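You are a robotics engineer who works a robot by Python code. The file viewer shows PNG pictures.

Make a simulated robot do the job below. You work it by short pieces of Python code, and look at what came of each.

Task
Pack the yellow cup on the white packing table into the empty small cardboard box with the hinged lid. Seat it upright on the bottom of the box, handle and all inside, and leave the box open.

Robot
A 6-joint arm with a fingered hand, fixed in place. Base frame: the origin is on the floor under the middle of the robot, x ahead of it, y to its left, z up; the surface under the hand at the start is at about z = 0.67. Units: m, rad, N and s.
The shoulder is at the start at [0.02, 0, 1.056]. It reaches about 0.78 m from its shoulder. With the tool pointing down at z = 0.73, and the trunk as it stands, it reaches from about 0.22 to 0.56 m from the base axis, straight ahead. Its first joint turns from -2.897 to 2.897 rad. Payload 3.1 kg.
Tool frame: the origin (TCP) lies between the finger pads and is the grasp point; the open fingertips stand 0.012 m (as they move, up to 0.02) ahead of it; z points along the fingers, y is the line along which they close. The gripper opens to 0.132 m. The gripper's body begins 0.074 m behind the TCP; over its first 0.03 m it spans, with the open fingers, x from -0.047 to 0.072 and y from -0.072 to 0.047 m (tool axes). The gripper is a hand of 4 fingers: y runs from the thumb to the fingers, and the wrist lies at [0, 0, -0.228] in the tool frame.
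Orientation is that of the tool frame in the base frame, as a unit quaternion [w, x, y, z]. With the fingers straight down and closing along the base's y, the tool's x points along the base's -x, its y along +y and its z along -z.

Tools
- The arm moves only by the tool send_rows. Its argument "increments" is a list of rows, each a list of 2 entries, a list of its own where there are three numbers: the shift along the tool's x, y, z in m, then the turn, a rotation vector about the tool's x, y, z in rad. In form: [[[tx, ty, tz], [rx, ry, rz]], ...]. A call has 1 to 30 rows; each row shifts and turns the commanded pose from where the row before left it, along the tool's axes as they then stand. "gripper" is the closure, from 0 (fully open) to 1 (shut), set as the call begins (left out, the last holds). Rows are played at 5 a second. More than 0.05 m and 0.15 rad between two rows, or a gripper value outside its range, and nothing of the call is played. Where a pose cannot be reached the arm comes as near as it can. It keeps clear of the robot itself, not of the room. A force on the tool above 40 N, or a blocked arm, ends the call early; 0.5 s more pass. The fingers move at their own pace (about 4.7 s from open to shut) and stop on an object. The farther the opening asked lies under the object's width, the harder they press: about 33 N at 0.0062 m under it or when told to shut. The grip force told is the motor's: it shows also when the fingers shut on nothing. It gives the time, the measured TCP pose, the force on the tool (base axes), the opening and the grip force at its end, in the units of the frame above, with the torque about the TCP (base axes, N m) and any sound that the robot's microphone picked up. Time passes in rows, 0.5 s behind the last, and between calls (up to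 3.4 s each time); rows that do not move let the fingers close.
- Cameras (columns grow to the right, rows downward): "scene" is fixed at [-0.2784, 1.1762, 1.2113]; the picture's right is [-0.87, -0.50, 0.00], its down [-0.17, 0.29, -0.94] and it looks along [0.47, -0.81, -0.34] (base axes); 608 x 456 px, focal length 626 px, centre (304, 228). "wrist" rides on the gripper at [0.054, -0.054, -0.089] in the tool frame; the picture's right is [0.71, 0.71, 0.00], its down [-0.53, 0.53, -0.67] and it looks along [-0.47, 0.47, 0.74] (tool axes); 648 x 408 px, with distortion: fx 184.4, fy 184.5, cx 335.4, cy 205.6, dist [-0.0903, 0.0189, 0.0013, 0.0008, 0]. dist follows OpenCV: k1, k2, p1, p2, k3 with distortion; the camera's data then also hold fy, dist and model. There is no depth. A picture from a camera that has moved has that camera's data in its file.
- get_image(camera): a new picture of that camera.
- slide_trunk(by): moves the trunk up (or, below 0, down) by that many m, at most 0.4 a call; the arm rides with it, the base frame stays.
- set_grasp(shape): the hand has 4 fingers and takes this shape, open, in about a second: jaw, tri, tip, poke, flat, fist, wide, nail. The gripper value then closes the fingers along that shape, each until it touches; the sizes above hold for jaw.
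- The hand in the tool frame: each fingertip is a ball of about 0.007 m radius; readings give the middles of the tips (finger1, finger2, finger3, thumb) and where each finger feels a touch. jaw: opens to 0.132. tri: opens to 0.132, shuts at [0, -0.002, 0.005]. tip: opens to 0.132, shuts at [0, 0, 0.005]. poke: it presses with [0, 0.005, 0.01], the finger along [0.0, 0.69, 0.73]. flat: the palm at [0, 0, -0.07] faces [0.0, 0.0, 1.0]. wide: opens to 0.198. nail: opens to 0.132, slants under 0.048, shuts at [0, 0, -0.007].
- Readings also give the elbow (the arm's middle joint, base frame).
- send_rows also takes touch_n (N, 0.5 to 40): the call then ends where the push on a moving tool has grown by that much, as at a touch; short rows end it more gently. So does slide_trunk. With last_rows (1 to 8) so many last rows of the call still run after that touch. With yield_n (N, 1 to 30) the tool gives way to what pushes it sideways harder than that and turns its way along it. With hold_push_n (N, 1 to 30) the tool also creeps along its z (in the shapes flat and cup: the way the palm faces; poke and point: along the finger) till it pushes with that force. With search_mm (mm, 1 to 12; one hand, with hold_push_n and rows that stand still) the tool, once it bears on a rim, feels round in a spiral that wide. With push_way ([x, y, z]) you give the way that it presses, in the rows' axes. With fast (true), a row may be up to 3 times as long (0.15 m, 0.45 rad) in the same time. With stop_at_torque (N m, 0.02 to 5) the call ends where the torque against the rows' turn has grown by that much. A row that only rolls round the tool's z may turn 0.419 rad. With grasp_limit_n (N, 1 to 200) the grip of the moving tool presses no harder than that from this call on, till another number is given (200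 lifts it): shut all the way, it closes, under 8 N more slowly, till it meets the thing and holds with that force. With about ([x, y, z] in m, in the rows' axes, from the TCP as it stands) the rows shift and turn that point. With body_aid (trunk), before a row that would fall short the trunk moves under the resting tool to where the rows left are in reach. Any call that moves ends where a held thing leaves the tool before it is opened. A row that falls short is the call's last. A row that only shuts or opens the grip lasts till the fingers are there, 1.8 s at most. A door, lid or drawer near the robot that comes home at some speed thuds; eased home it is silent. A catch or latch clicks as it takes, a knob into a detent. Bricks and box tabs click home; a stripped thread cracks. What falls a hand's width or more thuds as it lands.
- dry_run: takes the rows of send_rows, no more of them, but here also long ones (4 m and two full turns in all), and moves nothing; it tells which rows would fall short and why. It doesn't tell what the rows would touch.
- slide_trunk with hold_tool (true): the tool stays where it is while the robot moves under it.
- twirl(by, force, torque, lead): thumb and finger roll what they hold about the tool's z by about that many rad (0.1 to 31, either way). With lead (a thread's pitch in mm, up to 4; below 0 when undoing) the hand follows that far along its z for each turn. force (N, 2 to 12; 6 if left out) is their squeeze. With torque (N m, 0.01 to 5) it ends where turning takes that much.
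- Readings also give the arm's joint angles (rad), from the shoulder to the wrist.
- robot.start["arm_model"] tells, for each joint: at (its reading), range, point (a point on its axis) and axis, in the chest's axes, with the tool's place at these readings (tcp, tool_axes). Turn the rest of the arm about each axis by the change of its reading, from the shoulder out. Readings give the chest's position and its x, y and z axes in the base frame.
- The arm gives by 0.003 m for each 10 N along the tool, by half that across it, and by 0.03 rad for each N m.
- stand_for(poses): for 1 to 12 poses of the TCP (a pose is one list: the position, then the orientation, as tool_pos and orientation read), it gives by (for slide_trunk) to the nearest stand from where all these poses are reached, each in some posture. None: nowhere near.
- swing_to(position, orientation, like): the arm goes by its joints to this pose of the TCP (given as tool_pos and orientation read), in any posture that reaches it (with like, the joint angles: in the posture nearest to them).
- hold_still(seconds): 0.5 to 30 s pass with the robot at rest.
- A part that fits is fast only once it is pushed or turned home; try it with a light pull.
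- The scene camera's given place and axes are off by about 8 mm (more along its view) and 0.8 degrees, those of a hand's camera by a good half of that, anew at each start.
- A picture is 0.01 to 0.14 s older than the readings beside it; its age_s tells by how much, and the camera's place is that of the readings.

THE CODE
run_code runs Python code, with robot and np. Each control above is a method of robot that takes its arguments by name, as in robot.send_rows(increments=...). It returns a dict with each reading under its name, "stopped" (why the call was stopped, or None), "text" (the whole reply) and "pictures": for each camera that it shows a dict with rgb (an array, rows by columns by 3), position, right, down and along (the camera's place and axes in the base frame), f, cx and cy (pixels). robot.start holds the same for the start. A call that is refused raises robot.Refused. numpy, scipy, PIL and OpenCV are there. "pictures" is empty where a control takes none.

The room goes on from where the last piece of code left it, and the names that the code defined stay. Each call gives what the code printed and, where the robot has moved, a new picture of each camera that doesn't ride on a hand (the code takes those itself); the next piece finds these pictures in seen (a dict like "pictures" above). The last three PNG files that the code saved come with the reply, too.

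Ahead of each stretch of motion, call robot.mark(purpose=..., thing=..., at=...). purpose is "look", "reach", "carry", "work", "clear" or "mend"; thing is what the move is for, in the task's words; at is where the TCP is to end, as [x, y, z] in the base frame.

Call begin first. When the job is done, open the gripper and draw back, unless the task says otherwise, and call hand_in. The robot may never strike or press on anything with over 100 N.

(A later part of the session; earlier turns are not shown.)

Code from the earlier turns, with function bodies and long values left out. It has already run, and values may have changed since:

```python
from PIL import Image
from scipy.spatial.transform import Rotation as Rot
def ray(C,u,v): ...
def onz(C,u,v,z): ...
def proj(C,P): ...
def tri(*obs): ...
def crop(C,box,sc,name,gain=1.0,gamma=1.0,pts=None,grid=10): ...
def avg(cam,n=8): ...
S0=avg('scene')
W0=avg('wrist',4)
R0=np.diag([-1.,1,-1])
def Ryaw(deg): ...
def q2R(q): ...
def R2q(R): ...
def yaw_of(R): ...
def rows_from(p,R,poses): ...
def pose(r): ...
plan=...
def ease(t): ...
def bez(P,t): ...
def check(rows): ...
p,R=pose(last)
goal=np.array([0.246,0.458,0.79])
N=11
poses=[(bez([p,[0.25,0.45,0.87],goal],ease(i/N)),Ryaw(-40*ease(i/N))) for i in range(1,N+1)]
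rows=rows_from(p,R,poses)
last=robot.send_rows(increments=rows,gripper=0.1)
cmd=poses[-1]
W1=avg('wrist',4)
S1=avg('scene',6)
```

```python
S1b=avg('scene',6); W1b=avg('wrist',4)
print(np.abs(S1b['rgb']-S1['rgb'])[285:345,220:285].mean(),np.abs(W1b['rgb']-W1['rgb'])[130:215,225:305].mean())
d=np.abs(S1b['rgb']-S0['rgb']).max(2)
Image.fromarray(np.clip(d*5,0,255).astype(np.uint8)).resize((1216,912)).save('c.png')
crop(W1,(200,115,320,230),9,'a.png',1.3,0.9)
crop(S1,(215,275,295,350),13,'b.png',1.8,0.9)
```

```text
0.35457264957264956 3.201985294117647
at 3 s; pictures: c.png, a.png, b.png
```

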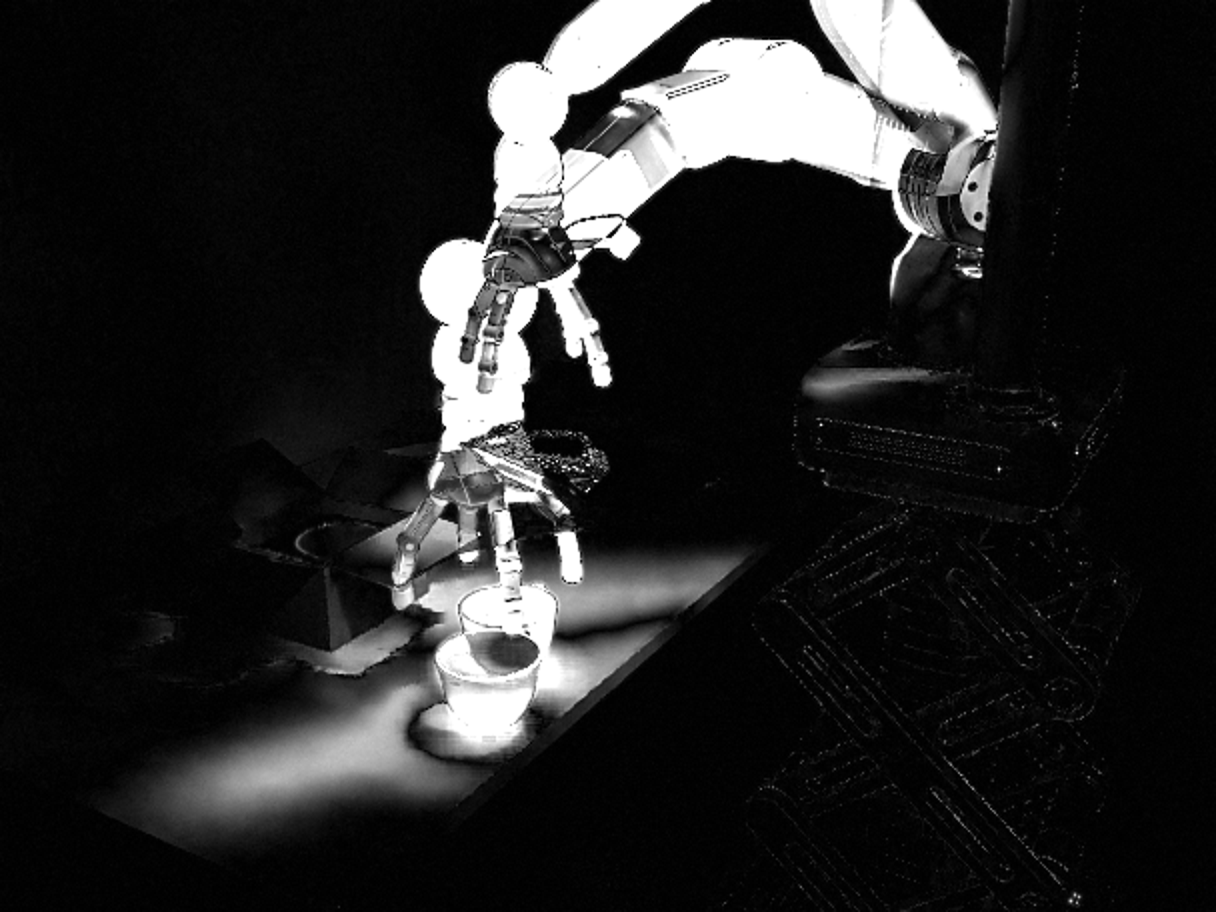

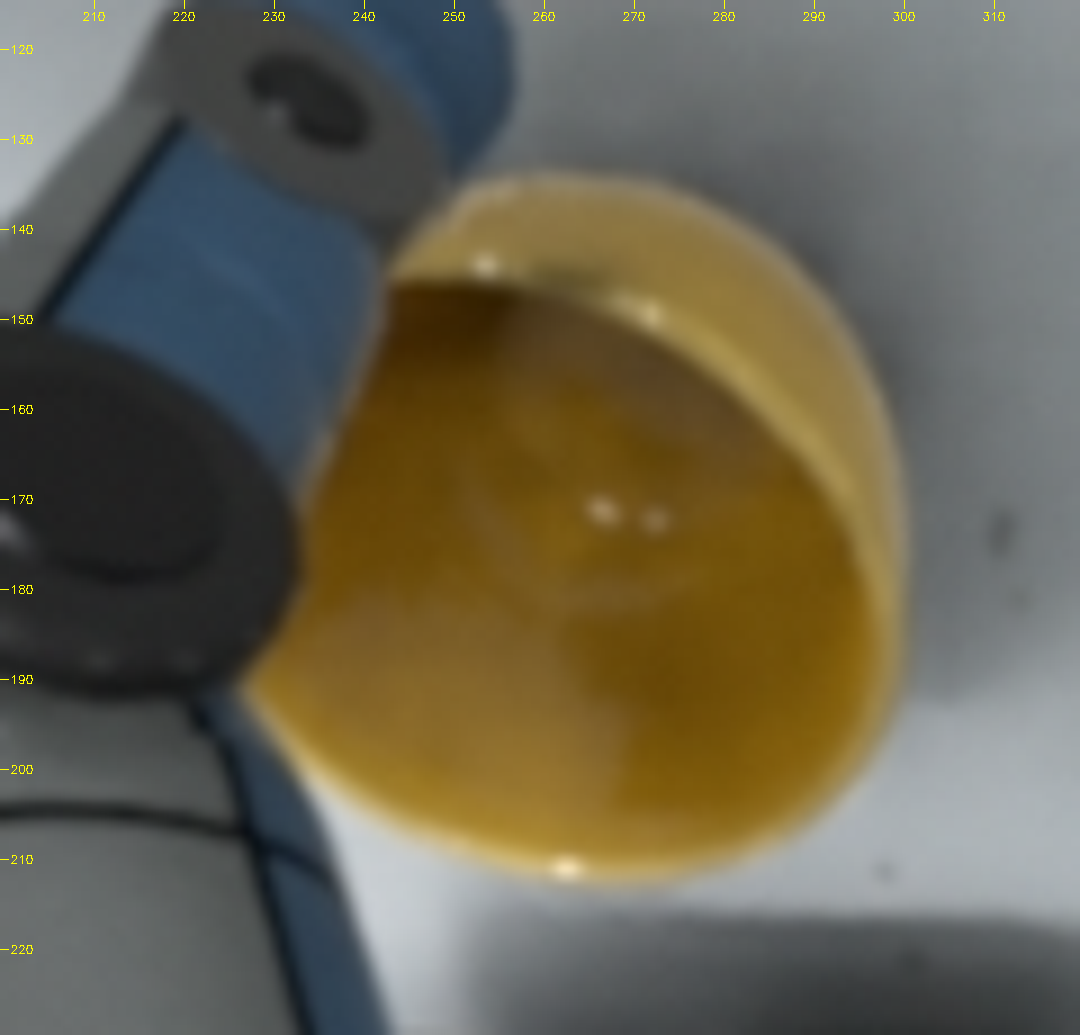

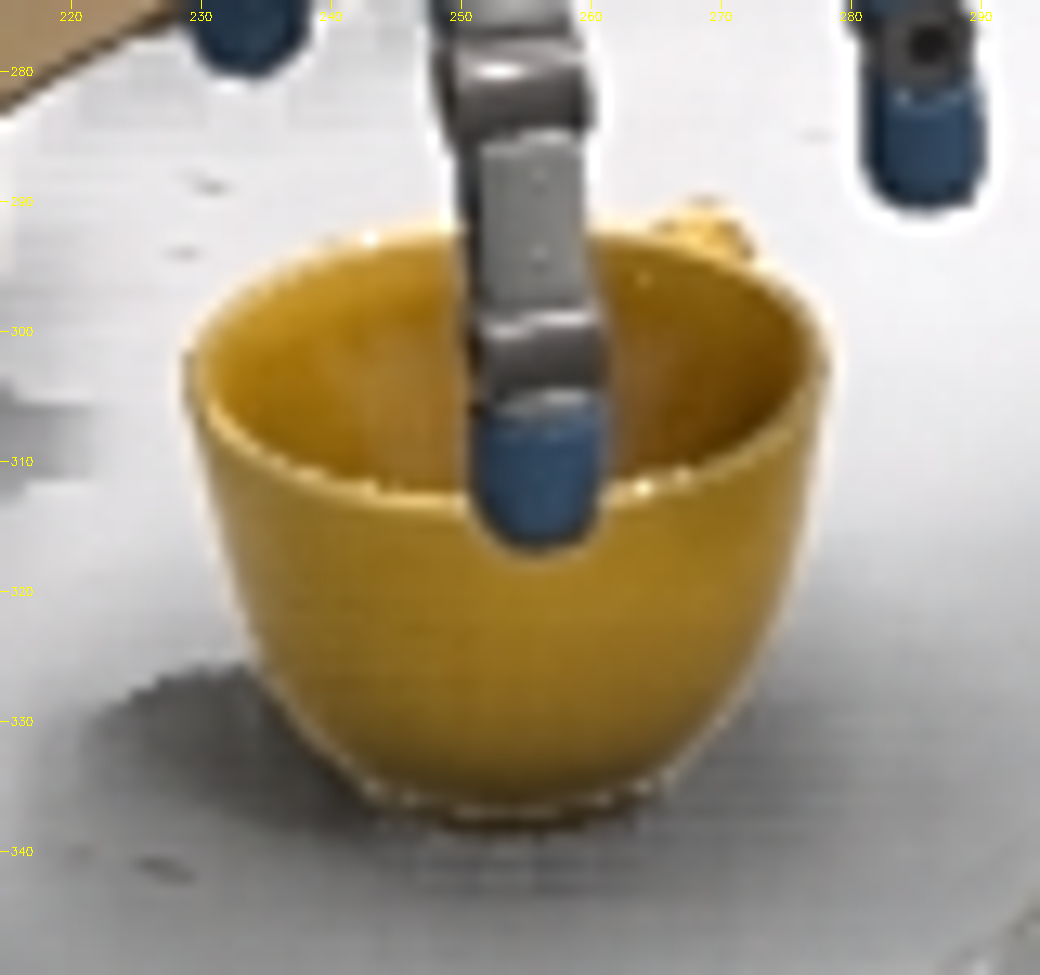

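```python
print(W1['position'],W1b['position'],W1['along'],W1b['along'])
crop(W1b,(200,115,320,230),9,'a.png',1.3,0.9)
crop(W1b,(70,190,200,310),8,'b.png',1.6,0.8)
print(robot.get_image(camera='wrist').keys())
```

```text
[0.1701 0.4501 0.8797] [0.1701 0.4501 0.8797] [ 0.6661  0.0569 -0.7437] [ 0.6661  0.0569 -0.7437]
dict_keys(['stopped', 'text', 'taken', 'pictures'])
at 3 s; pictures: a.png, b.png
```

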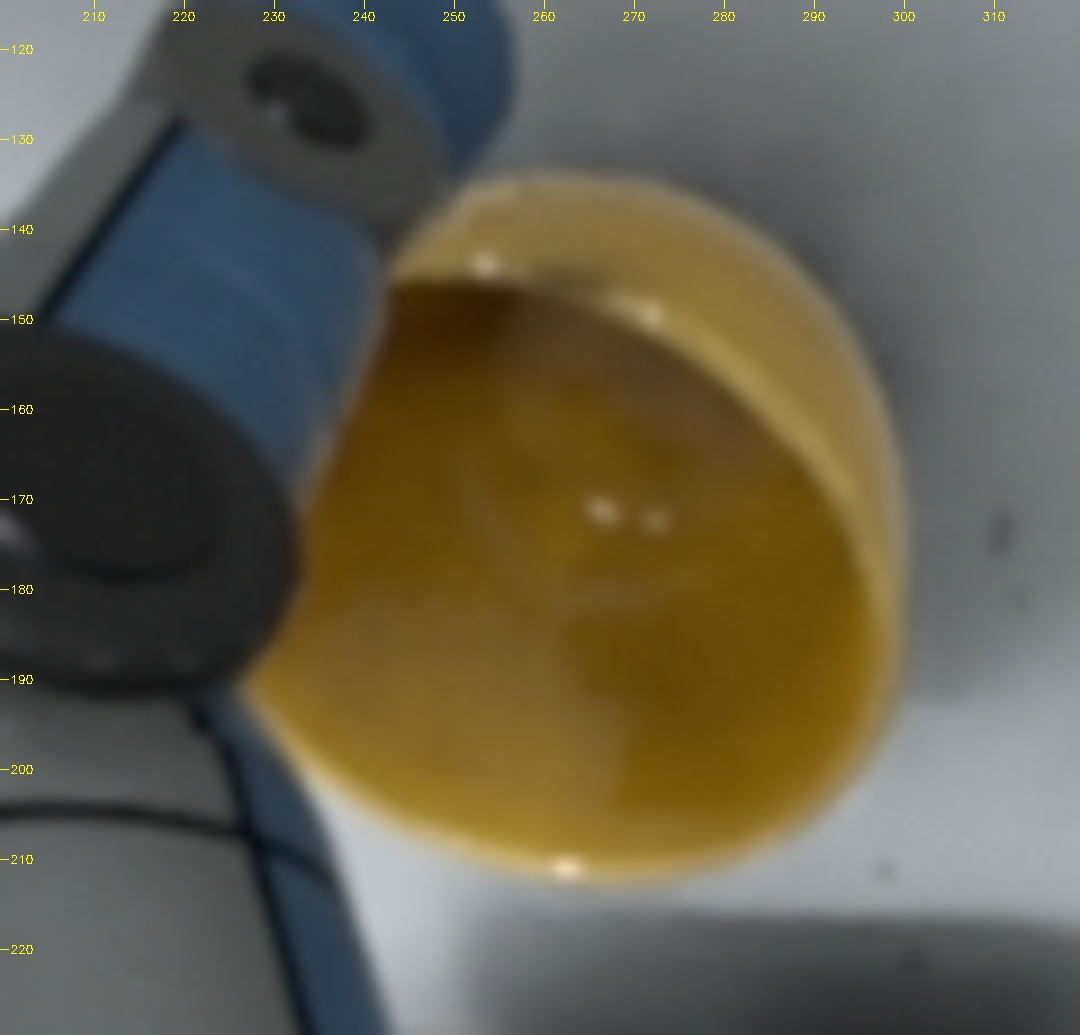

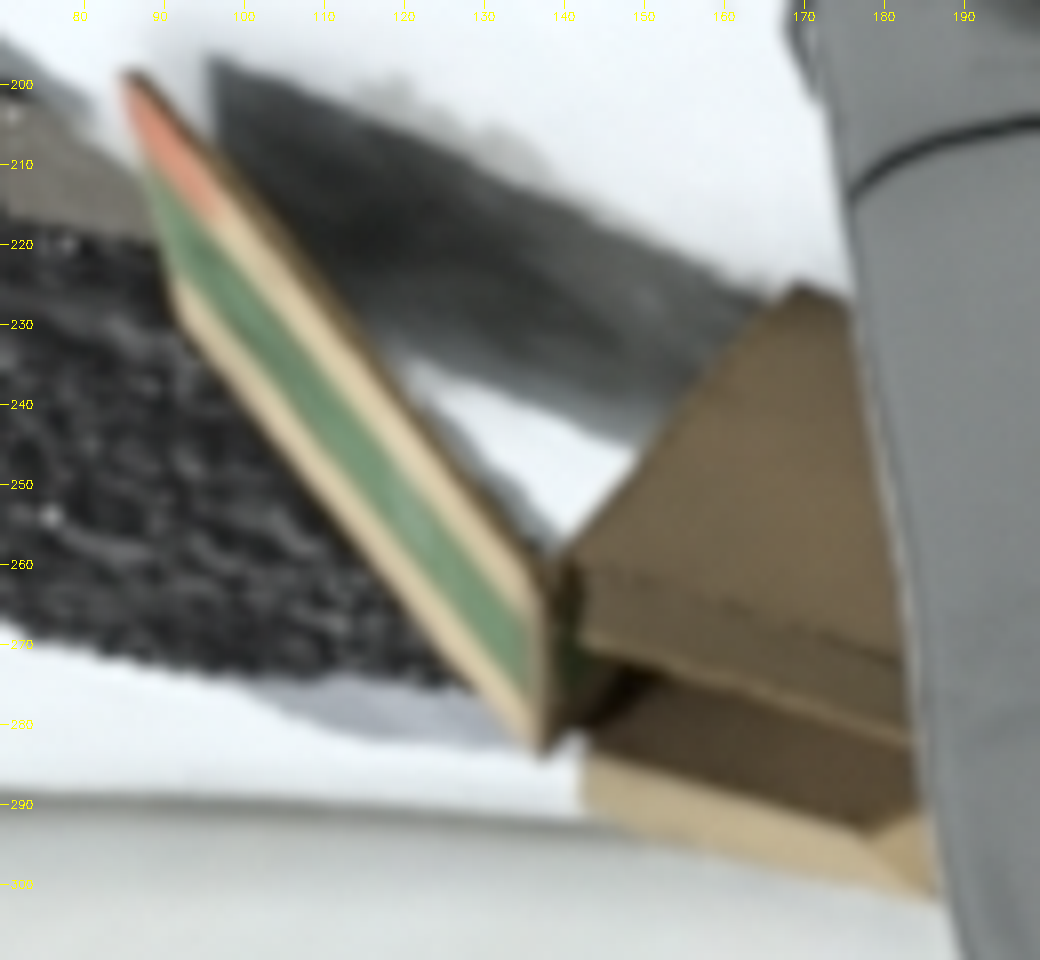

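```python
from scipy.optimize import least_squares
# rim centre-line points
wp=[(245,144.3),(253.5,144.5),(272,150),(283,157.5),(292,168),(297.5,180),(298.5,190),(294,201),(284,208.3),(273,211.3),(262.5,211),(248,207.3),(236,200),(228.5,191.5)]
sp=[(229.5,303.5),(232,308),(238,311.3),(247,313),(264,312),(271,309.8),(276,306),(277.5,302.5),(275,298),(270,295),(262,292.7),(247,292.5),(243,293),(236,296),(231,300)]
def fitrim(obs,x0):
    def f(x):
        return np.concatenate([[ (np.linalg.norm(onz(C,u,v,x[2])[:2]-x[:2])-x[3])*w for u,v in pts] for C,pts,w in obs])*1000
    r=least_squares(f,x0); return r.x,np.round(r.fun,1)
print(fitrim([(W1b,wp,1),(S1b,sp,0.6)],[0.27,0.37,0.725,0.042]))
for z in (0.72,0.725,0.73):
    for C,pts in ((W1b,wp),(S1b,sp)):
        P=np.array([onz(C,u,v,z)[:2] for u,v in pts])
        r=least_squares(lambda x:np.linalg.norm(P-x[:2],axis=1)-x[2],[0.27,0.37,0.04]); print(z,r.x,np.std(r.fun))
    for dz in (0.004,0.008,0.012):
        h=onz(S1b,269,291.5,z-dz)[:2]-r.x[:2]; print('   handle',dz,np.linalg.norm(h),np.degrees(np.arctan2(h[1],h[0])))
print(tri((S0,252.3,272),(W0,257,112),(W1b,169.5,224.7)))
print(tri((S0,251.3,241),(W1b,140,259.5)))
print(tri((S0,233,224.5),(W0,179,146),(W1b,142,281)))
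print(tri((S1b,227,341.5),(W0,409,163),(W1b,310.7,174)))
print(tri((S0,201.5,326),(W1b,298,211.5)))
print(tri((S0,246,234.5),(W1b,142,268.5)))
print(onz(W1b,178,294,0.74),onz(W1b,183,283,0.754))
```

```text
(array([0.2828, 0.3803, 0.7252, 0.0411]), array([-0.5, -0.5, -0.3, -0.4, -0.6, -0.3,  0.5,  1. ,  1. ,  1.2,  0.9,
        1.1,  0.2, -1.7, -1.3, -1.2, -0.8, -0.6,  0.8,  1.6,  1.6,  1.4,
        0.4, -0.4, -0.6, -0.5, -0. , -1.3, -1.6]))
0.72 [0.2875 0.3786 0.0424] 0.0005566612184319825
0.72 [0.2867 0.3712 0.0413] 0.000827509782738141
   handle 0.004 0.057074183954642255 -85.17008120966777
   handle 0.008 0.06452131870634845 -81.61532685253827
   handle 0.012 0.07216508017148453 -78.80460571894945
0.725 [0.2838 0.3808 0.0411] 0.0005392328772165472
0.725 [0.281  0.3794 0.0408] 0.0008190881484746523
   handle 0.004 0.0565678765235614 -85.12884407845819
   handle 0.008 0.06401853562407425 -81.5508626212278
   handle 0.012 0.07166645859500521 -78.72737751502578
0.73 [0.2801 0.383  0.0397] 0.0005218045360013286
0.73 [0.2752 0.3876 0.0404] 0.000810666514211474
   handle 0.004 0.05606159848978199 -85.08686214153151
   handle 0.008 0.06351583442988074 -81.48537788492948
   handle 0.012 0.0711679686126509 -78.64906726763633
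(array([0.4333, 0.165 , 0.6673]), [array([-0.5, -0.5]), array([ 0. , -0.3]), array([ 0.2, -0.6])])
(array([0.4226, 0.1782, 0.7458]), [array([ 0.1, -0.9]), array([ 1.3, -1.1])])
(array([0.5232, 0.1076, 0.7402]), [array([-0.7,  0.2]), array([ 0.3, -1.4]), array([-0.6,  0.8])])
(array([0.3041, 0.4294, 0.6686]), [array([-0.5, -0.9]), array([-0.3, -0.5]), array([ 0.9, -0.8])])
(array([0.3765, 0.4078, 0.6675]), [array([-0.5, -0.5]), array([-0.1, -0.7])])
(array([0.4375, 0.176 , 0.7544]), [array([-0. ,  0.1]), array([-0.1,  0.1])])
[0.5706 0.156  0.74  ] [0.4782 0.2216 0.754 ]
at 3 s; pictures: none, as the robot has not moved
```

```python
p,R=cmd
goal=np.array([0.283,0.380,0.757])
N=6
poses=[(bez([p,[0.283,0.380,0.785],goal],ease(i/N)),Ryaw(-40+3*ease(i/N))) for i in range(1,N+1)]
rows=rows_from(p,R,poses); check(rows)
robot.mark(purpose='reach',thing='yellow cup',at=[0.283,0.380,0.716])
last=robot.send_rows(increments=rows,gripper=0.14)
cmd=poses[-1]
print(last['text'])
W2=avg('wrist',4); S2=avg('scene',6)
def circ(c,r,n=60): a=np.linspace(0,2*np.pi,n,endpoint=False); return np.c_[c[0]+r*np.cos(a),c[1]+r*np.sin(a),np.full(n,c[2])]
crop(W2,(220,90,440,270),5,'a.png',1.3,0.9,pts=proj(W2,circ([0.283,0.380,0.725],0.041)))
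crop(S2,(195,230,315,350),8,'b.png',1.8,0.8,pts=proj(S2,circ([0.283,0.380,0.725],0.041)))
```

```text
rows 6 0.0268 0.013
time_s: 4.8
tool_pos: [0.2828, 0.3783, 0.7586]
orientation: [0.001, 0.318, 0.948, 0.002]
ft_force: [0.0, 0.6, 0.0]
moment: [0.03, -0.03, -0.01]
finger_gap: 0.1102
finger_force: 0.0
shape: jaw
fingertips: [[0.0625, 0.0002, 0.0054], [-0.0001, 0.0634, 0.0046], [-0.0625, -0.0003, 0.0049], [-0.0002, -0.0628, 0.005]]
joint angles: [-0.963, 1.031, 0.0, 1.386, 0.002, 0.716, 0.04]
elbow: [0.1627, 0.2087, 1.1678]
joints allow a turn about the tool's z of: [2.967, -2.967]
trunk travel left (down, up): [-0.18, 0.206]
chest position: [0.0001, 0.0023, 1.0554]
chest axes: [[1.0, 0.0, -0.0009], [0.0, 1.0, -0.002], [0.0009, 0.002, 1.0]]
at 5 s; pictures: scene, a.png, b.png
```

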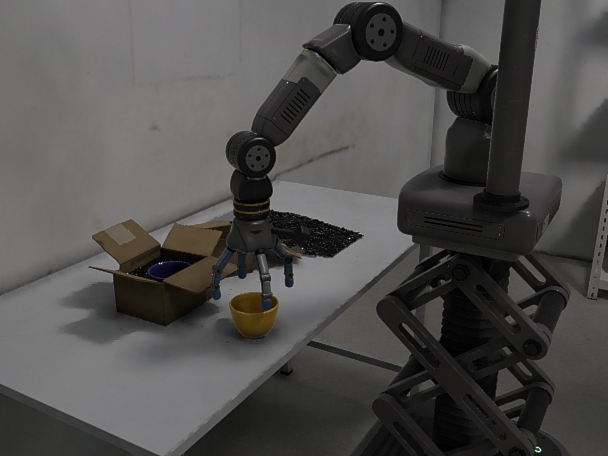

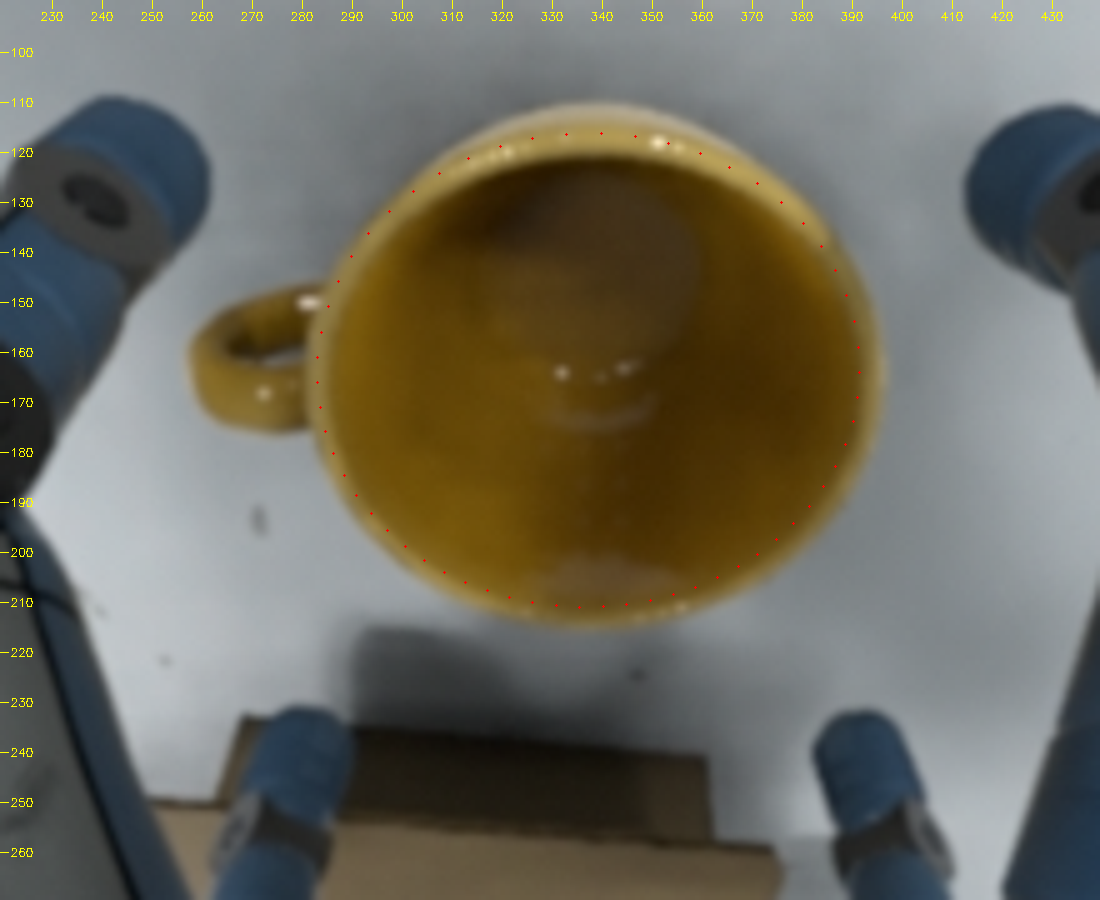

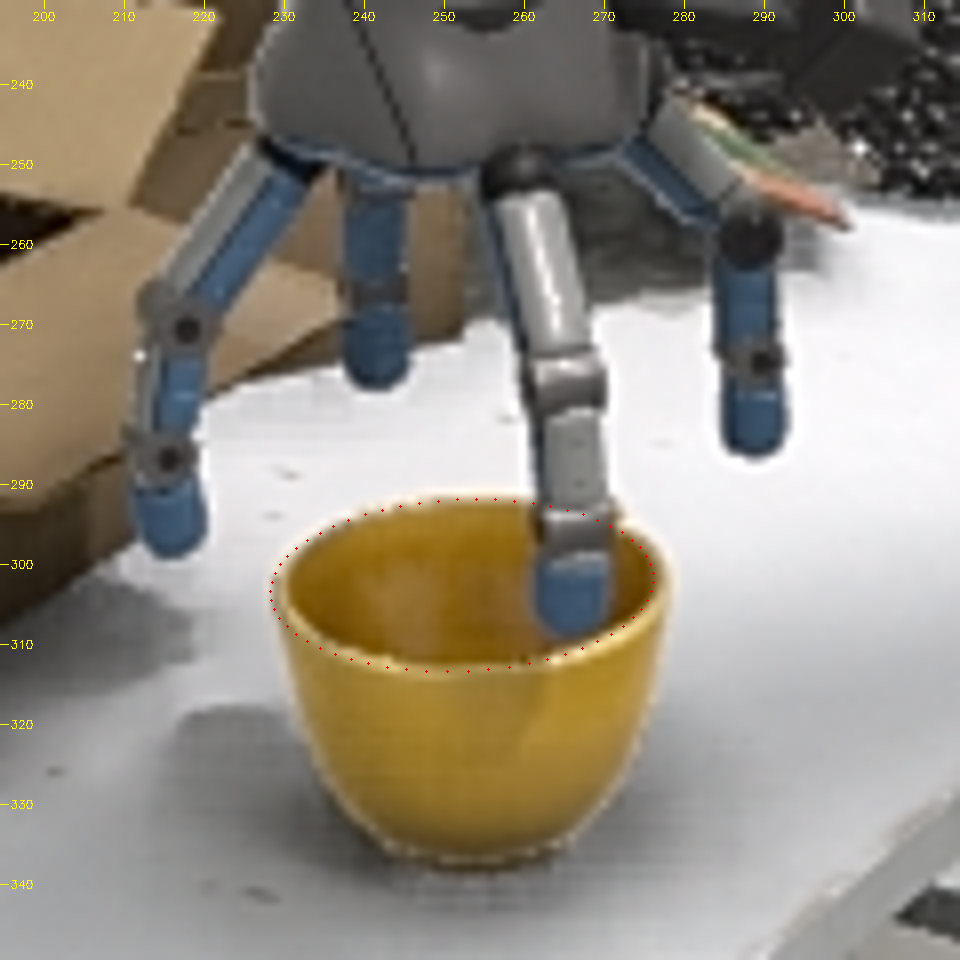

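```python
p0,Rs=pose(robot.start)
camoff=Rs.T@(W0['position']-p0); camR=Rs.T@np.c_[W0['right'],W0['down'],W0['along']]
def tcp_from(C):
    R=np.c_[C['right'],C['down'],C['along']]@camR.T; R=Rot.from_matrix(R).as_matrix(); return C['position']-R@camoff,R
print(camoff,tcp_from(W1b)[0],tcp_from(W2)[0],yaw_of(tcp_from(W2)[1]))
wp2=[(283,165),(287,146),(300,130),(318,120),(338,117.3),(357,119.5),(378,131),(390,146),(394,165),(389,186),(376,202),(356,211.5),(338,213.7),(318,211),(300,202),(288,187)]
x,res=fitrim([(W1b,wp,1),(W2,wp2,1),(S1b,sp,0.4)],[0.27,0.37,0.725,0.042]); print(x,res)
for z in (0.716,0.719,0.722):
    h=onz(W2,273,170,z)[:2]-x[:2]; print(z,np.linalg.norm(h),np.degrees(np.arctan2(h[1],h[0])))
for z in (0.703,0.708):
    h=onz(W2,257.3,161,z)[:2]-x[:2]; print('tip',z,np.linalg.norm(h),np.degrees(np.arctan2(h[1],h[0])))
```

```text
[ 0.0529 -0.0533 -0.0894] [0.2448 0.4566 0.7902] [0.2833 0.3787 0.7569] -37.2890914989272
[0.2835 0.381  0.7259 0.0416] [ 0.  -0.  -0.1 -0.5 -1.1 -1.2 -0.8 -0.7 -1.  -0.8 -1.  -0.5 -1.1 -2.5
  0.1  0.5  0.2  0.1 -0.4 -0.2 -0.1  0.3  0.3  1.2  2.4  2.   1.5  1.9
  2.1  1.  -1.5 -1.2 -0.6 -0.3  0.9  1.5  1.4  1.2  0.3 -0.5 -0.9 -1.1
 -0.8 -1.7 -1.8]
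0.716 0.0534121186878982 -79.4739049907155
0.719 0.05218984268096665 -81.39715833820398
0.722 0.051029149065670375 -83.41026031295331
tip 0.703 0.07042674362099519 -81.35089347532391
tip 0.708 0.06807431637990373 -83.58489665336731
at 5 s; pictures: none, as the robot has not moved
```

```python
p,R=tcp_from(W2)
goal=np.array([0.284,0.381,0.718])
N=5
poses=[(bez([p,[0.284,0.381,0.74],goal],ease(i/N)),Ryaw(-37)) for i in range(1,N+1)]
rows=rows_from(p,R,poses); check(rows)
robot.mark(purpose='reach',thing='yellow cup',at=goal.tolist())
last=robot.send_rows(increments=rows)
print(last['text'])
if last['stopped'] is None and np.linalg.norm(last['ft_force'])<3:
    last=robot.send_rows(increments=[[[0,0,0],[0,0,0]]],gripper=1.0,grasp_limit_n=18)
    print(last['text'])
W3=avg('wrist',4); S3=avg('scene',6)
crop(W3,(200,70,460,290),4,'a.png',1.3,0.9,pts=proj(W3,circ([0.284,0.381,0.726],0.0418)))
crop(S3,(195,240,315,360),8,'b.png',1.8,0.8)
print(tcp_from(W3)[0])
```

```text
rows 5 0.0115 0.007
time_s: 6.1
tool_pos: [0.2821, 0.3809, 0.7213]
orientation: [-0.002, 0.314, 0.95, -0.001]
ft_force: [0.5, 0.2, 1.1]
moment: [0.02, 0.0, 0.02]
finger_gap: 0.1102
finger_force: 0.0
shape: jaw
fingertips: [[0.0625, 0.0002, 0.0054], [-0.0001, 0.0634, 0.0046], [-0.0625, -0.0003, 0.0049], [-0.0002, -0.0628, 0.005]]
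joint angles: [-0.963, 1.148, 0.0, 1.306, 0.007, 0.688, 0.026]
elbow: [0.1719, 0.2155, 1.1406]
joints allow a turn about the tool's z of: [2.967, -2.967]
trunk travel left (down, up): [-0.18, 0.206]
chest position: [0.0001, 0.0022, 1.0554]
chest axes: [[1.0, 0.0, -0.0009], [0.0, 1.0, -0.0019], [0.0009, 0.0019, 1.0]]
time_s: 8.4
tool_pos: [0.282, 0.3808, 0.7208]
orientation: [-0.002, 0.314, 0.95, -0.001]
ft_force: [-0.4, -0.6, 0.1]
mean force: [0.02, -0.09, 0.08]
moment: [0.0, -0.02, -0.03]
finger_gap: 0.0738
finger_force: 18.3
shape: jaw
fingertips: [[0.0424, -0.0004, 0.0049], [0.0003, 0.0393, 0.0049], [-0.0435, -0.0007, 0.0055], [-0.0002, -0.0461, 0.0052]]
touch: [[0.0395, -0.0009, 0.0036], [0.0006, 0.0354, 0.0041], [-0.0391, -0.002, 0.004], [-0.0001, -0.0446, -0.0018]]
joint angles: [-0.963, 1.148, 0.0, 1.307, 0.007, 0.686, 0.026]
elbow: [0.1719, 0.2155, 1.1406]
joints allow a turn about the tool's z of: [2.967, -2.967]
trunk travel left (down, up): [-0.18, 0.206]
chest position: [0.0001, 0.0023, 1.0554]
chest axes: [[1.0, 0.0, -0.001], [0.0, 1.0, -0.002], [0.001, 0.002, 1.0]]
[0.2832 0.3806 0.7185]
at 8 s; pictures: scene, a.png, b.png
```

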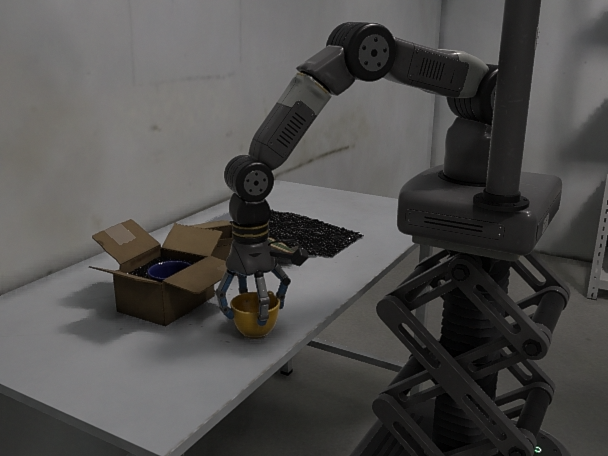

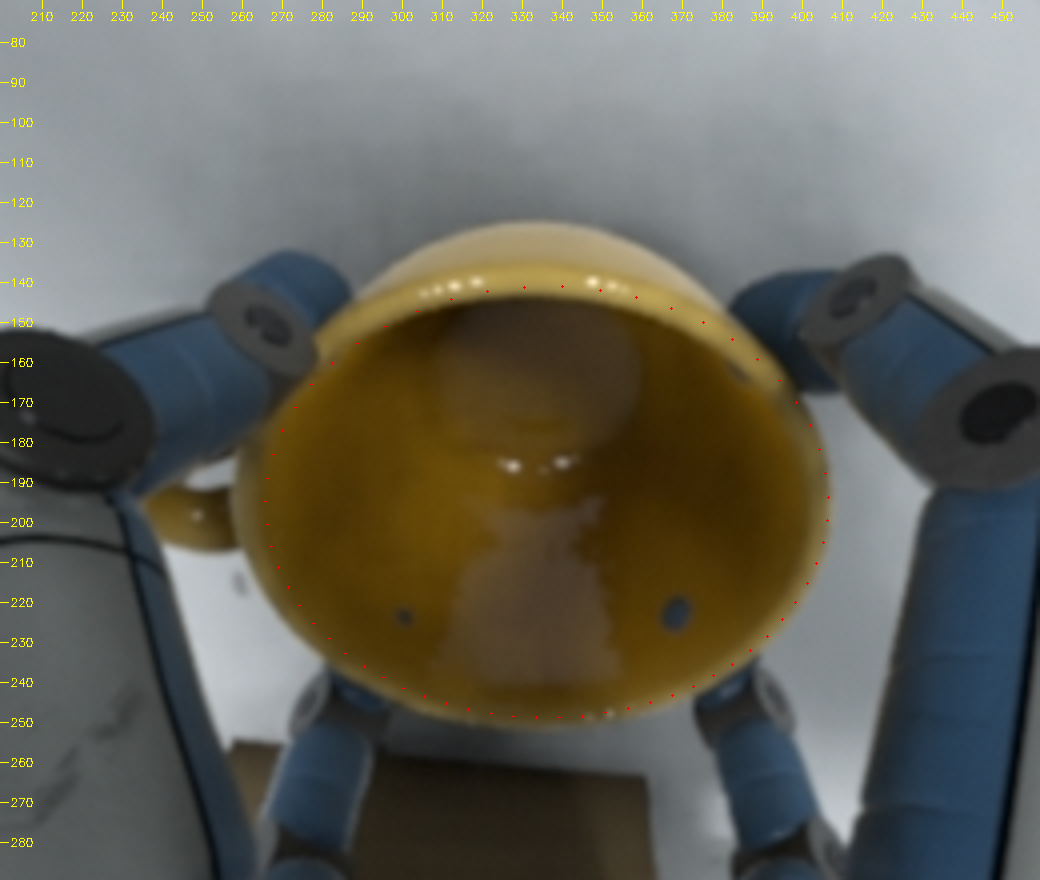

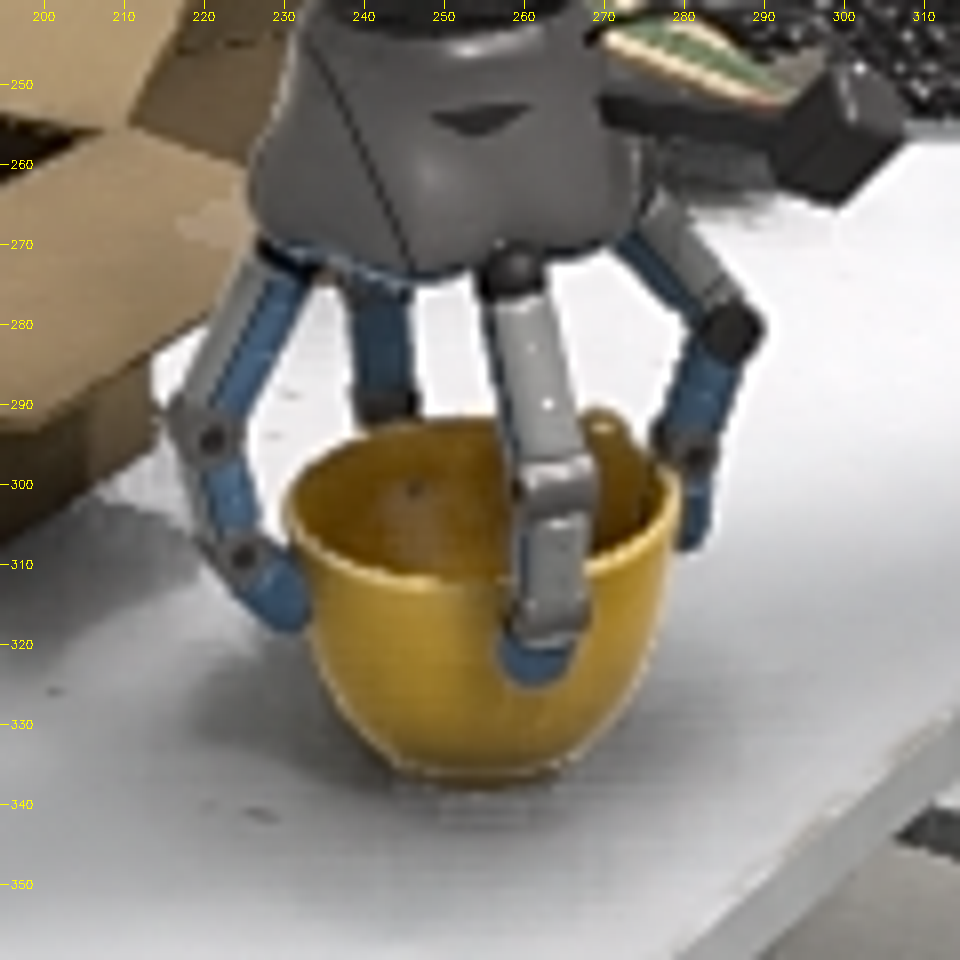

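```python
wp3=[(260,196),(264,179),(283,155),(308,142.5),(332,139),(355,141),(380,152),(398,170),(404.5,192),(400,213),(384,234),(352,248),(332,250),(305,245.5),(282,234),(266,215)]
Pw=np.array([onz(W3,u,v,0.727)[:2] for u,v in wp3])
r=least_squares(lambda x:np.linalg.norm(Pw-x[:2],axis=1)-x[2],[0.28,0.38,0.04]); print(r.x,np.std(r.fun))
p,R=pose(last)
cup_t=R.T@(np.r_[r.x[:2],p[2]]-tcp_from(W3)[0]); cup_t[2]=0; print('cup in tool',cup_t)
ub=np.array([np.cos(np.radians(56)),np.sin(np.radians(56)),0]); vb=np.array([ub[1],-ub[0],0])
A=np.array([0.4335,0.165,0]); bc=A+0.070*ub+0.0545*vb; print('box centre',bc)
tgt=bc-0.0125*ub-Ryaw(100)@np.array([0,-0.003,0]); print('tcp target',tgt)
goal=np.r_[tgt[:2],0.828]
ctrl=[p,p+[0,0,0.17],[0.285,0.34,0.91],[0.45,0.17,0.90],np.r_[tgt[:2],0.89],goal]
N=28
def prof(t,a=0.25):
    t=np.clip(t,0,1); v=1/(1-a)
    return v*t*t/(2*a) if t<a else (1-v*(1-t)**2/(2*a) if t>1-a else v*(t-a/2))
y0=yaw_of(R)
poses=[(bez(ctrl,ease(i/N)),Ryaw(y0+(100-y0)*prof((i-4)/(N-4)))) for i in range(1,N+1)]
rows=rows_from(p,R,poses); check(rows)
obs=np.vstack([np.linspace(a,b,30) for a,b in [((0.3627,0.3036,0.747),(0.361,0.432,0.745)),((0.4445,0.248,0.784),(0.555,0.261,0.784)),((0.4445,0.248,0.784),(0.433,0.3,0.75)),((0.3627,0.3036,0.747),(0.433,0.3,0.75)),((0.4375,0.176,0.755),(0.505,0.275,0.755))]])
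cp=np.vstack([circ([0,0,z],r_) for z,r_ in [(-0.035,0.063),(-0.007,0.055),(0.02,0.039),(0.04,0.031),(0.054,0.022)]]+[np.array([[-0.049,-0.049,z] for z in (0,0.015,0.03)])])
for P_,R_ in poses: print(P_,round(yaw_of(R_)),round(np.linalg.norm((cp@R_.T+P_)[:,None]-obs[None],axis=2).min(),3))
print(robot.dry_run(increments=rows)['text'])
```

```text
[0.2836 0.3789 0.0425] 0.00030063146314822234
cup in tool [-0.0014 -0.0011  0.    ]
box centre [0.5178 0.1926 0.    ]
tcp target [0.5079 0.1817 0.    ]
rows 28 0.0279 0.132
[0.282  0.3808 0.724 ] -37 0.021
[0.282  0.3807 0.7329] -37 0.025
[0.2821 0.3804 0.7465] -37 0.026
[0.2823 0.3794 0.7635] -37 0.035
[0.2831 0.3775 0.7824] -36 0.043
[0.2846 0.374  0.8021] -34 0.049
[0.2876 0.3686 0.8212] -31 0.056
[0.2925 0.3607 0.8388] -26 0.061
[0.2999 0.3501 0.8543] -21 0.067
[0.3101 0.3367 0.8673] -14 0.073
[0.3232 0.3209 0.8774] -6 0.079
[0.3393 0.3031 0.8849] 1 0.084
[0.3577 0.2841 0.8898] 9 0.082
[0.3778 0.2648 0.8923] 17 0.072
[0.3987 0.2463 0.8927] 24 0.06
[0.4193 0.2295 0.8913] 32 0.054
[0.4389 0.215  0.8884] 39 0.052
[0.4564 0.2034 0.8841] 47 0.052
[0.4714 0.1946 0.8787] 54 0.053
[0.4835 0.1885 0.8724] 62 0.054
[0.4928 0.1848 0.8655] 70 0.054
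[0.4993 0.1828 0.8581] 77 0.053
[0.5036 0.1819 0.8507] 84 0.049
[0.506  0.1816 0.8437] 90 0.042
[0.5073 0.1816 0.8374] 94 0.035
[0.5078 0.1817 0.8324] 97 0.03
[0.5079 0.1817 0.8292] 99 0.027
[0.5079 0.1817 0.828 ] 100 0.026
every row is in reach
fingertips at the last pose, as now bent (base frame): [[0.516, 0.14, 0.823], [0.47, 0.176, 0.823], [0.501, 0.225, 0.823], [0.554, 0.19, 0.823]]
at 8 s; pictures: scene
```

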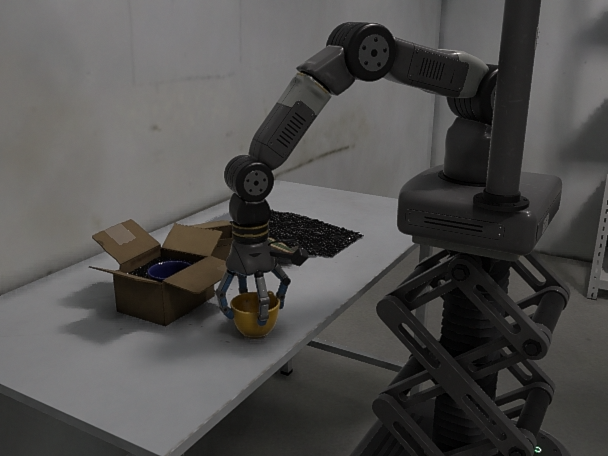

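```python
robot.mark(purpose='carry',thing='yellow cup',at=[0.508,0.182,0.723])
last=robot.send_rows(increments=rows)
print(last['text'])
W4=avg('wrist',4); S4=avg('scene',6)
def boxpts(A,hd,L,Wd,z0,z1,n=15):
    u=np.array([np.cos(np.radians(hd)),np.sin(np.radians(hd)),0]); v=np.array([u[1],-u[0],0]); A=np.r_[A[:2],0]
    c=[A,A+L*u,A+L*u+Wd*v,A+Wd*v]; out=[]
    for z in (z0,z1):
        for i in range(4): out.append(np.linspace(c[i],c[(i+1)%4],n)+[0,0,z])
    return np.vstack(out)
bp=boxpts(A,56,0.14,0.109,0.668,0.741)
crop(W4,(170,40,500,290),4,'a.png',1.3,0.8,pts=proj(W4,bp))
crop(S4,(150,150,310,300),7,'b.png',2,0.8,pts=proj(S4,bp))
print(tcp_from(W4)[0])
```

```text
time_s: 14.5
tool_pos: [0.5104, 0.1808, 0.828]
orientation: [0.001, 0.766, -0.643, 0.002]
ft_force: [0.0, 0.8, -1.2]
moment: [0.02, 0.02, 0.01]
finger_gap: 0.0737
finger_force: 18.1
shape: jaw
fingertips: [[0.0424, -0.0004, 0.0049], [0.0003, 0.0393, 0.0049], [-0.0418, -0.0001, 0.0046], [0.0001, -0.0471, 0.0052]]
touch: [[0.0389, -0.0006, 0.0041], [-0.0002, 0.0346, 0.004], [-0.0391, -0.0016, 0.0046], [-0.0004, -0.0437, -0.0017]]
joint angles: [-0.354, 1.119, 0.0, 0.902, -0.003, 1.119, -2.958]
elbow: [0.2654, 0.0916, 1.1409]
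joints allow a turn about the tool's z of: [5.934, 0.0]
trunk travel left (down, up): [-0.18, 0.206]
chest position: [0.0017, 0.0009, 1.0543]
chest axes: [[1.0, 0.0, -0.0017], [0.0, 1.0, -0.0014], [0.0017, 0.0014, 1.0]]
[0.5118 0.1821 0.8275]
at 14 s; pictures: scene, a.png, b.png
```

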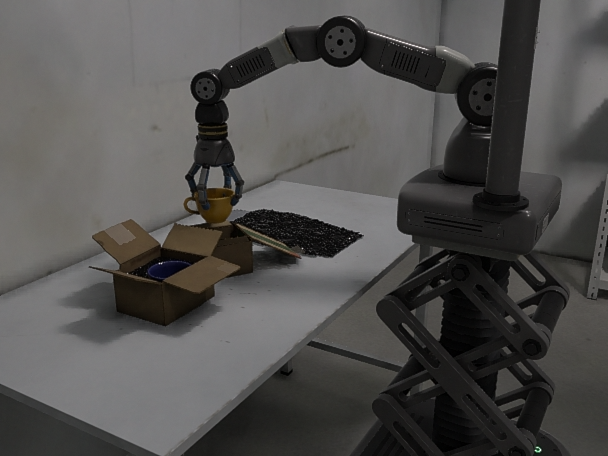

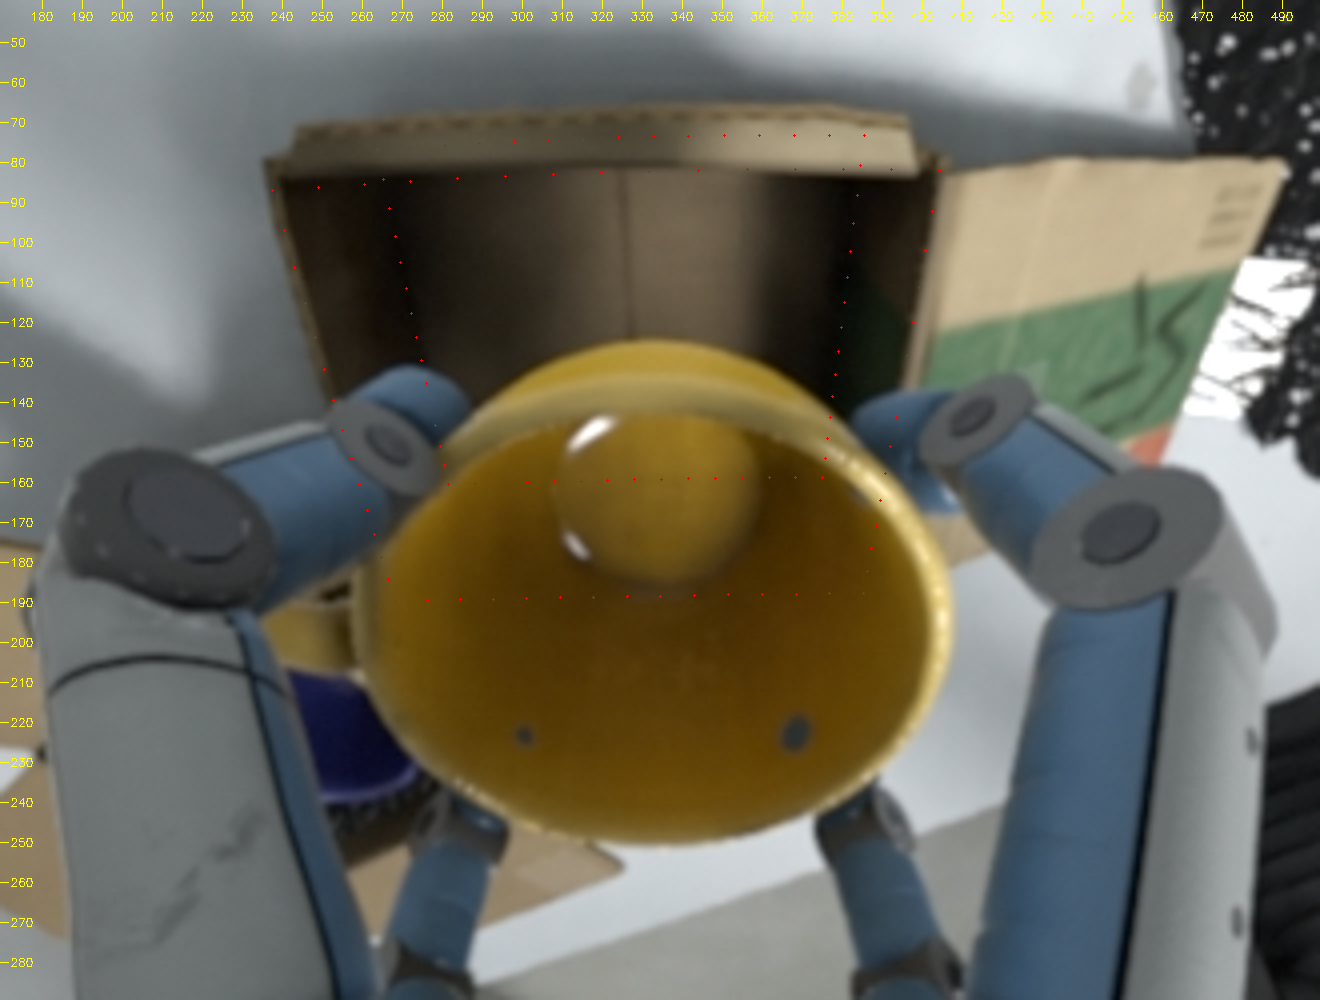

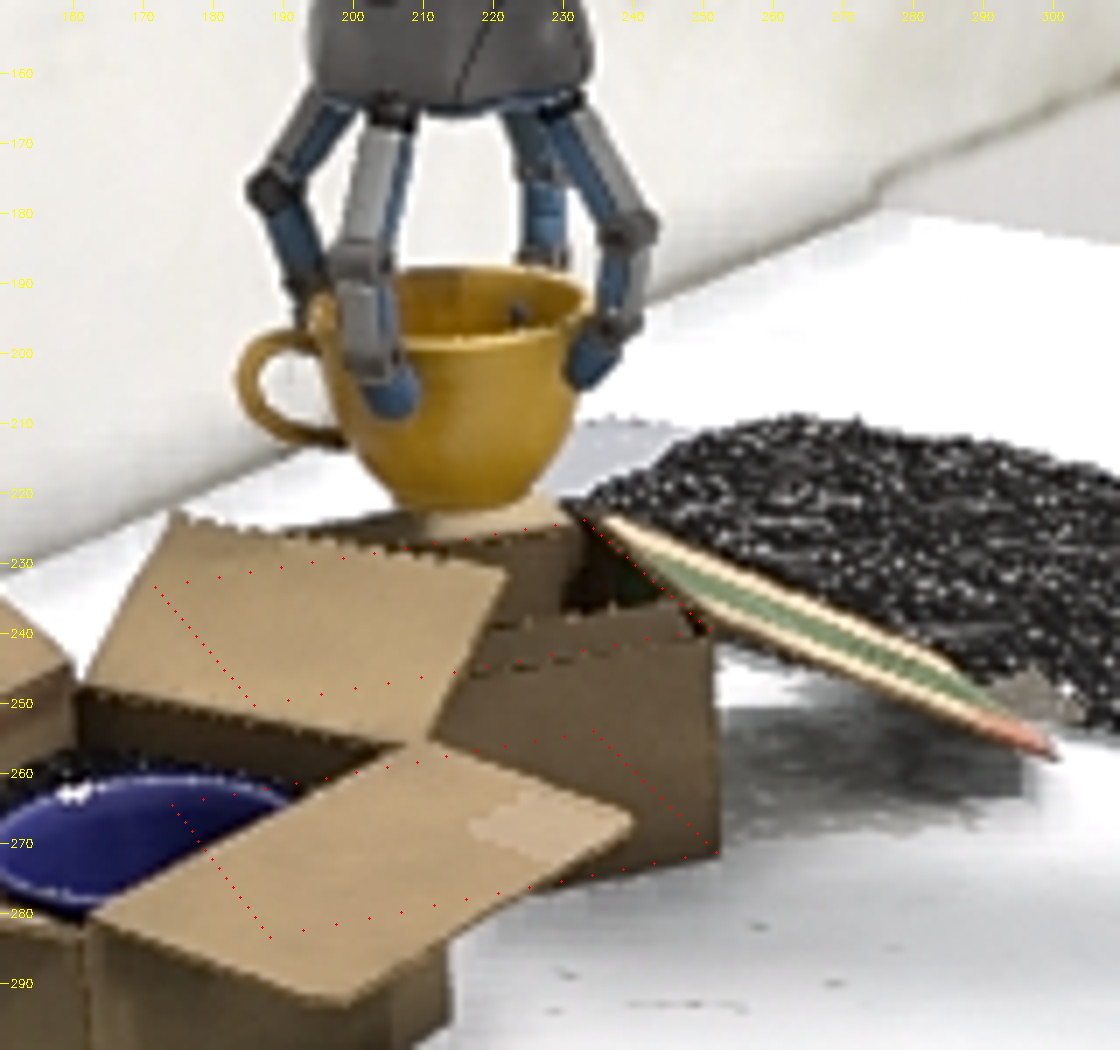

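```python
def buv(P): d=np.r_[P[:2],0]-A; return np.array([d@ub,d@vb,P[2]])
crop(W4,(225,55,420,150),7,'a.png',2.2,0.7)
for nm,uv in dict(front_out=(235.5,79),front_in=(241,84),front_in2=(254,138),front_out2=(251,139),hinge_in=(400,84),hinge_in2=(395,135),hinge_out=(405,78),mid_in=(325,81),flaptop=(325,68)).items():
    print(nm,buv(onz(W4,*uv,0.741)))
print(buv(tri((S0,233,224.5),(W0,179,146),(W1b,142,281),(W4,400,84))[0]))
print(tri((W1b,178,294),(W4,241,84)),buv(tri((W1b,178,294),(W4,241,84))[0]))
print('near wall', buv(onz(W0,257,112,0.667)),buv(onz(W0,286,179.5,0.667)),buv(onz(W0,241,138,0.7545)),buv(onz(W0,268,189,0.7545)))
z=0.727+tcp_from(W4)[0][2]-tcp_from(W3)[0][2]
Pw=np.array([onz(W4,u,v,z)[:2] for u,v in wp3])
r=least_squares(lambda x:np.linalg.norm(Pw-x[:2],axis=1)-x[2],[0.5,0.18,0.04]); print(r.x,buv(np.r_[r.x[:2],z]))
print('tcp',buv(pose(last)[0]),yaw_of(pose(last)[1]))
c=np.r_[r.x[:2],z]
crop(S4,(175,165,255,235),14,'b.png',2,0.8,pts=proj(S4,np.vstack([circ(c,0.0435),c+0.069*ub-[0,0,0.02],circ(c-[0,0,0.059],0.02,20)])))
```

```text
front_out [0.1398 0.115  0.741 ]
front_in [0.1363 0.1111 0.741 ]
front_in2 [0.1383 0.0638 0.741 ]
front_out2 [0.1417 0.063  0.741 ]
hinge_in [0.0033 0.1074 0.741 ]
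hinge_in2 [-0.      0.0635  0.741 ]
hinge_out [-0.0001  0.1119  0.741 ]
mid_in [0.0656 0.11   0.741 ]
flaptop [0.0651 0.1192 0.741 ]
[0.0026 0.1071 0.7399]
(array([0.5785, 0.1842, 0.7557]), [array([10.7, 10.4]), array([42.2,  1.9])]) [0.097  0.1095 0.7557]
near wall [0.0004 0.0002 0.667 ] [ 0.1403 -0.0001  0.667 ] [ 0.0118 -0.0022  0.7545] [ 0.1    -0.0028  0.7545]
[0.5126 0.1836 0.0425] [0.0597 0.0552 0.836 ]
tcp [0.0561 0.0549 0.828 ] 99.97795500807814
at 14 s; pictures: a.png, b.png
```

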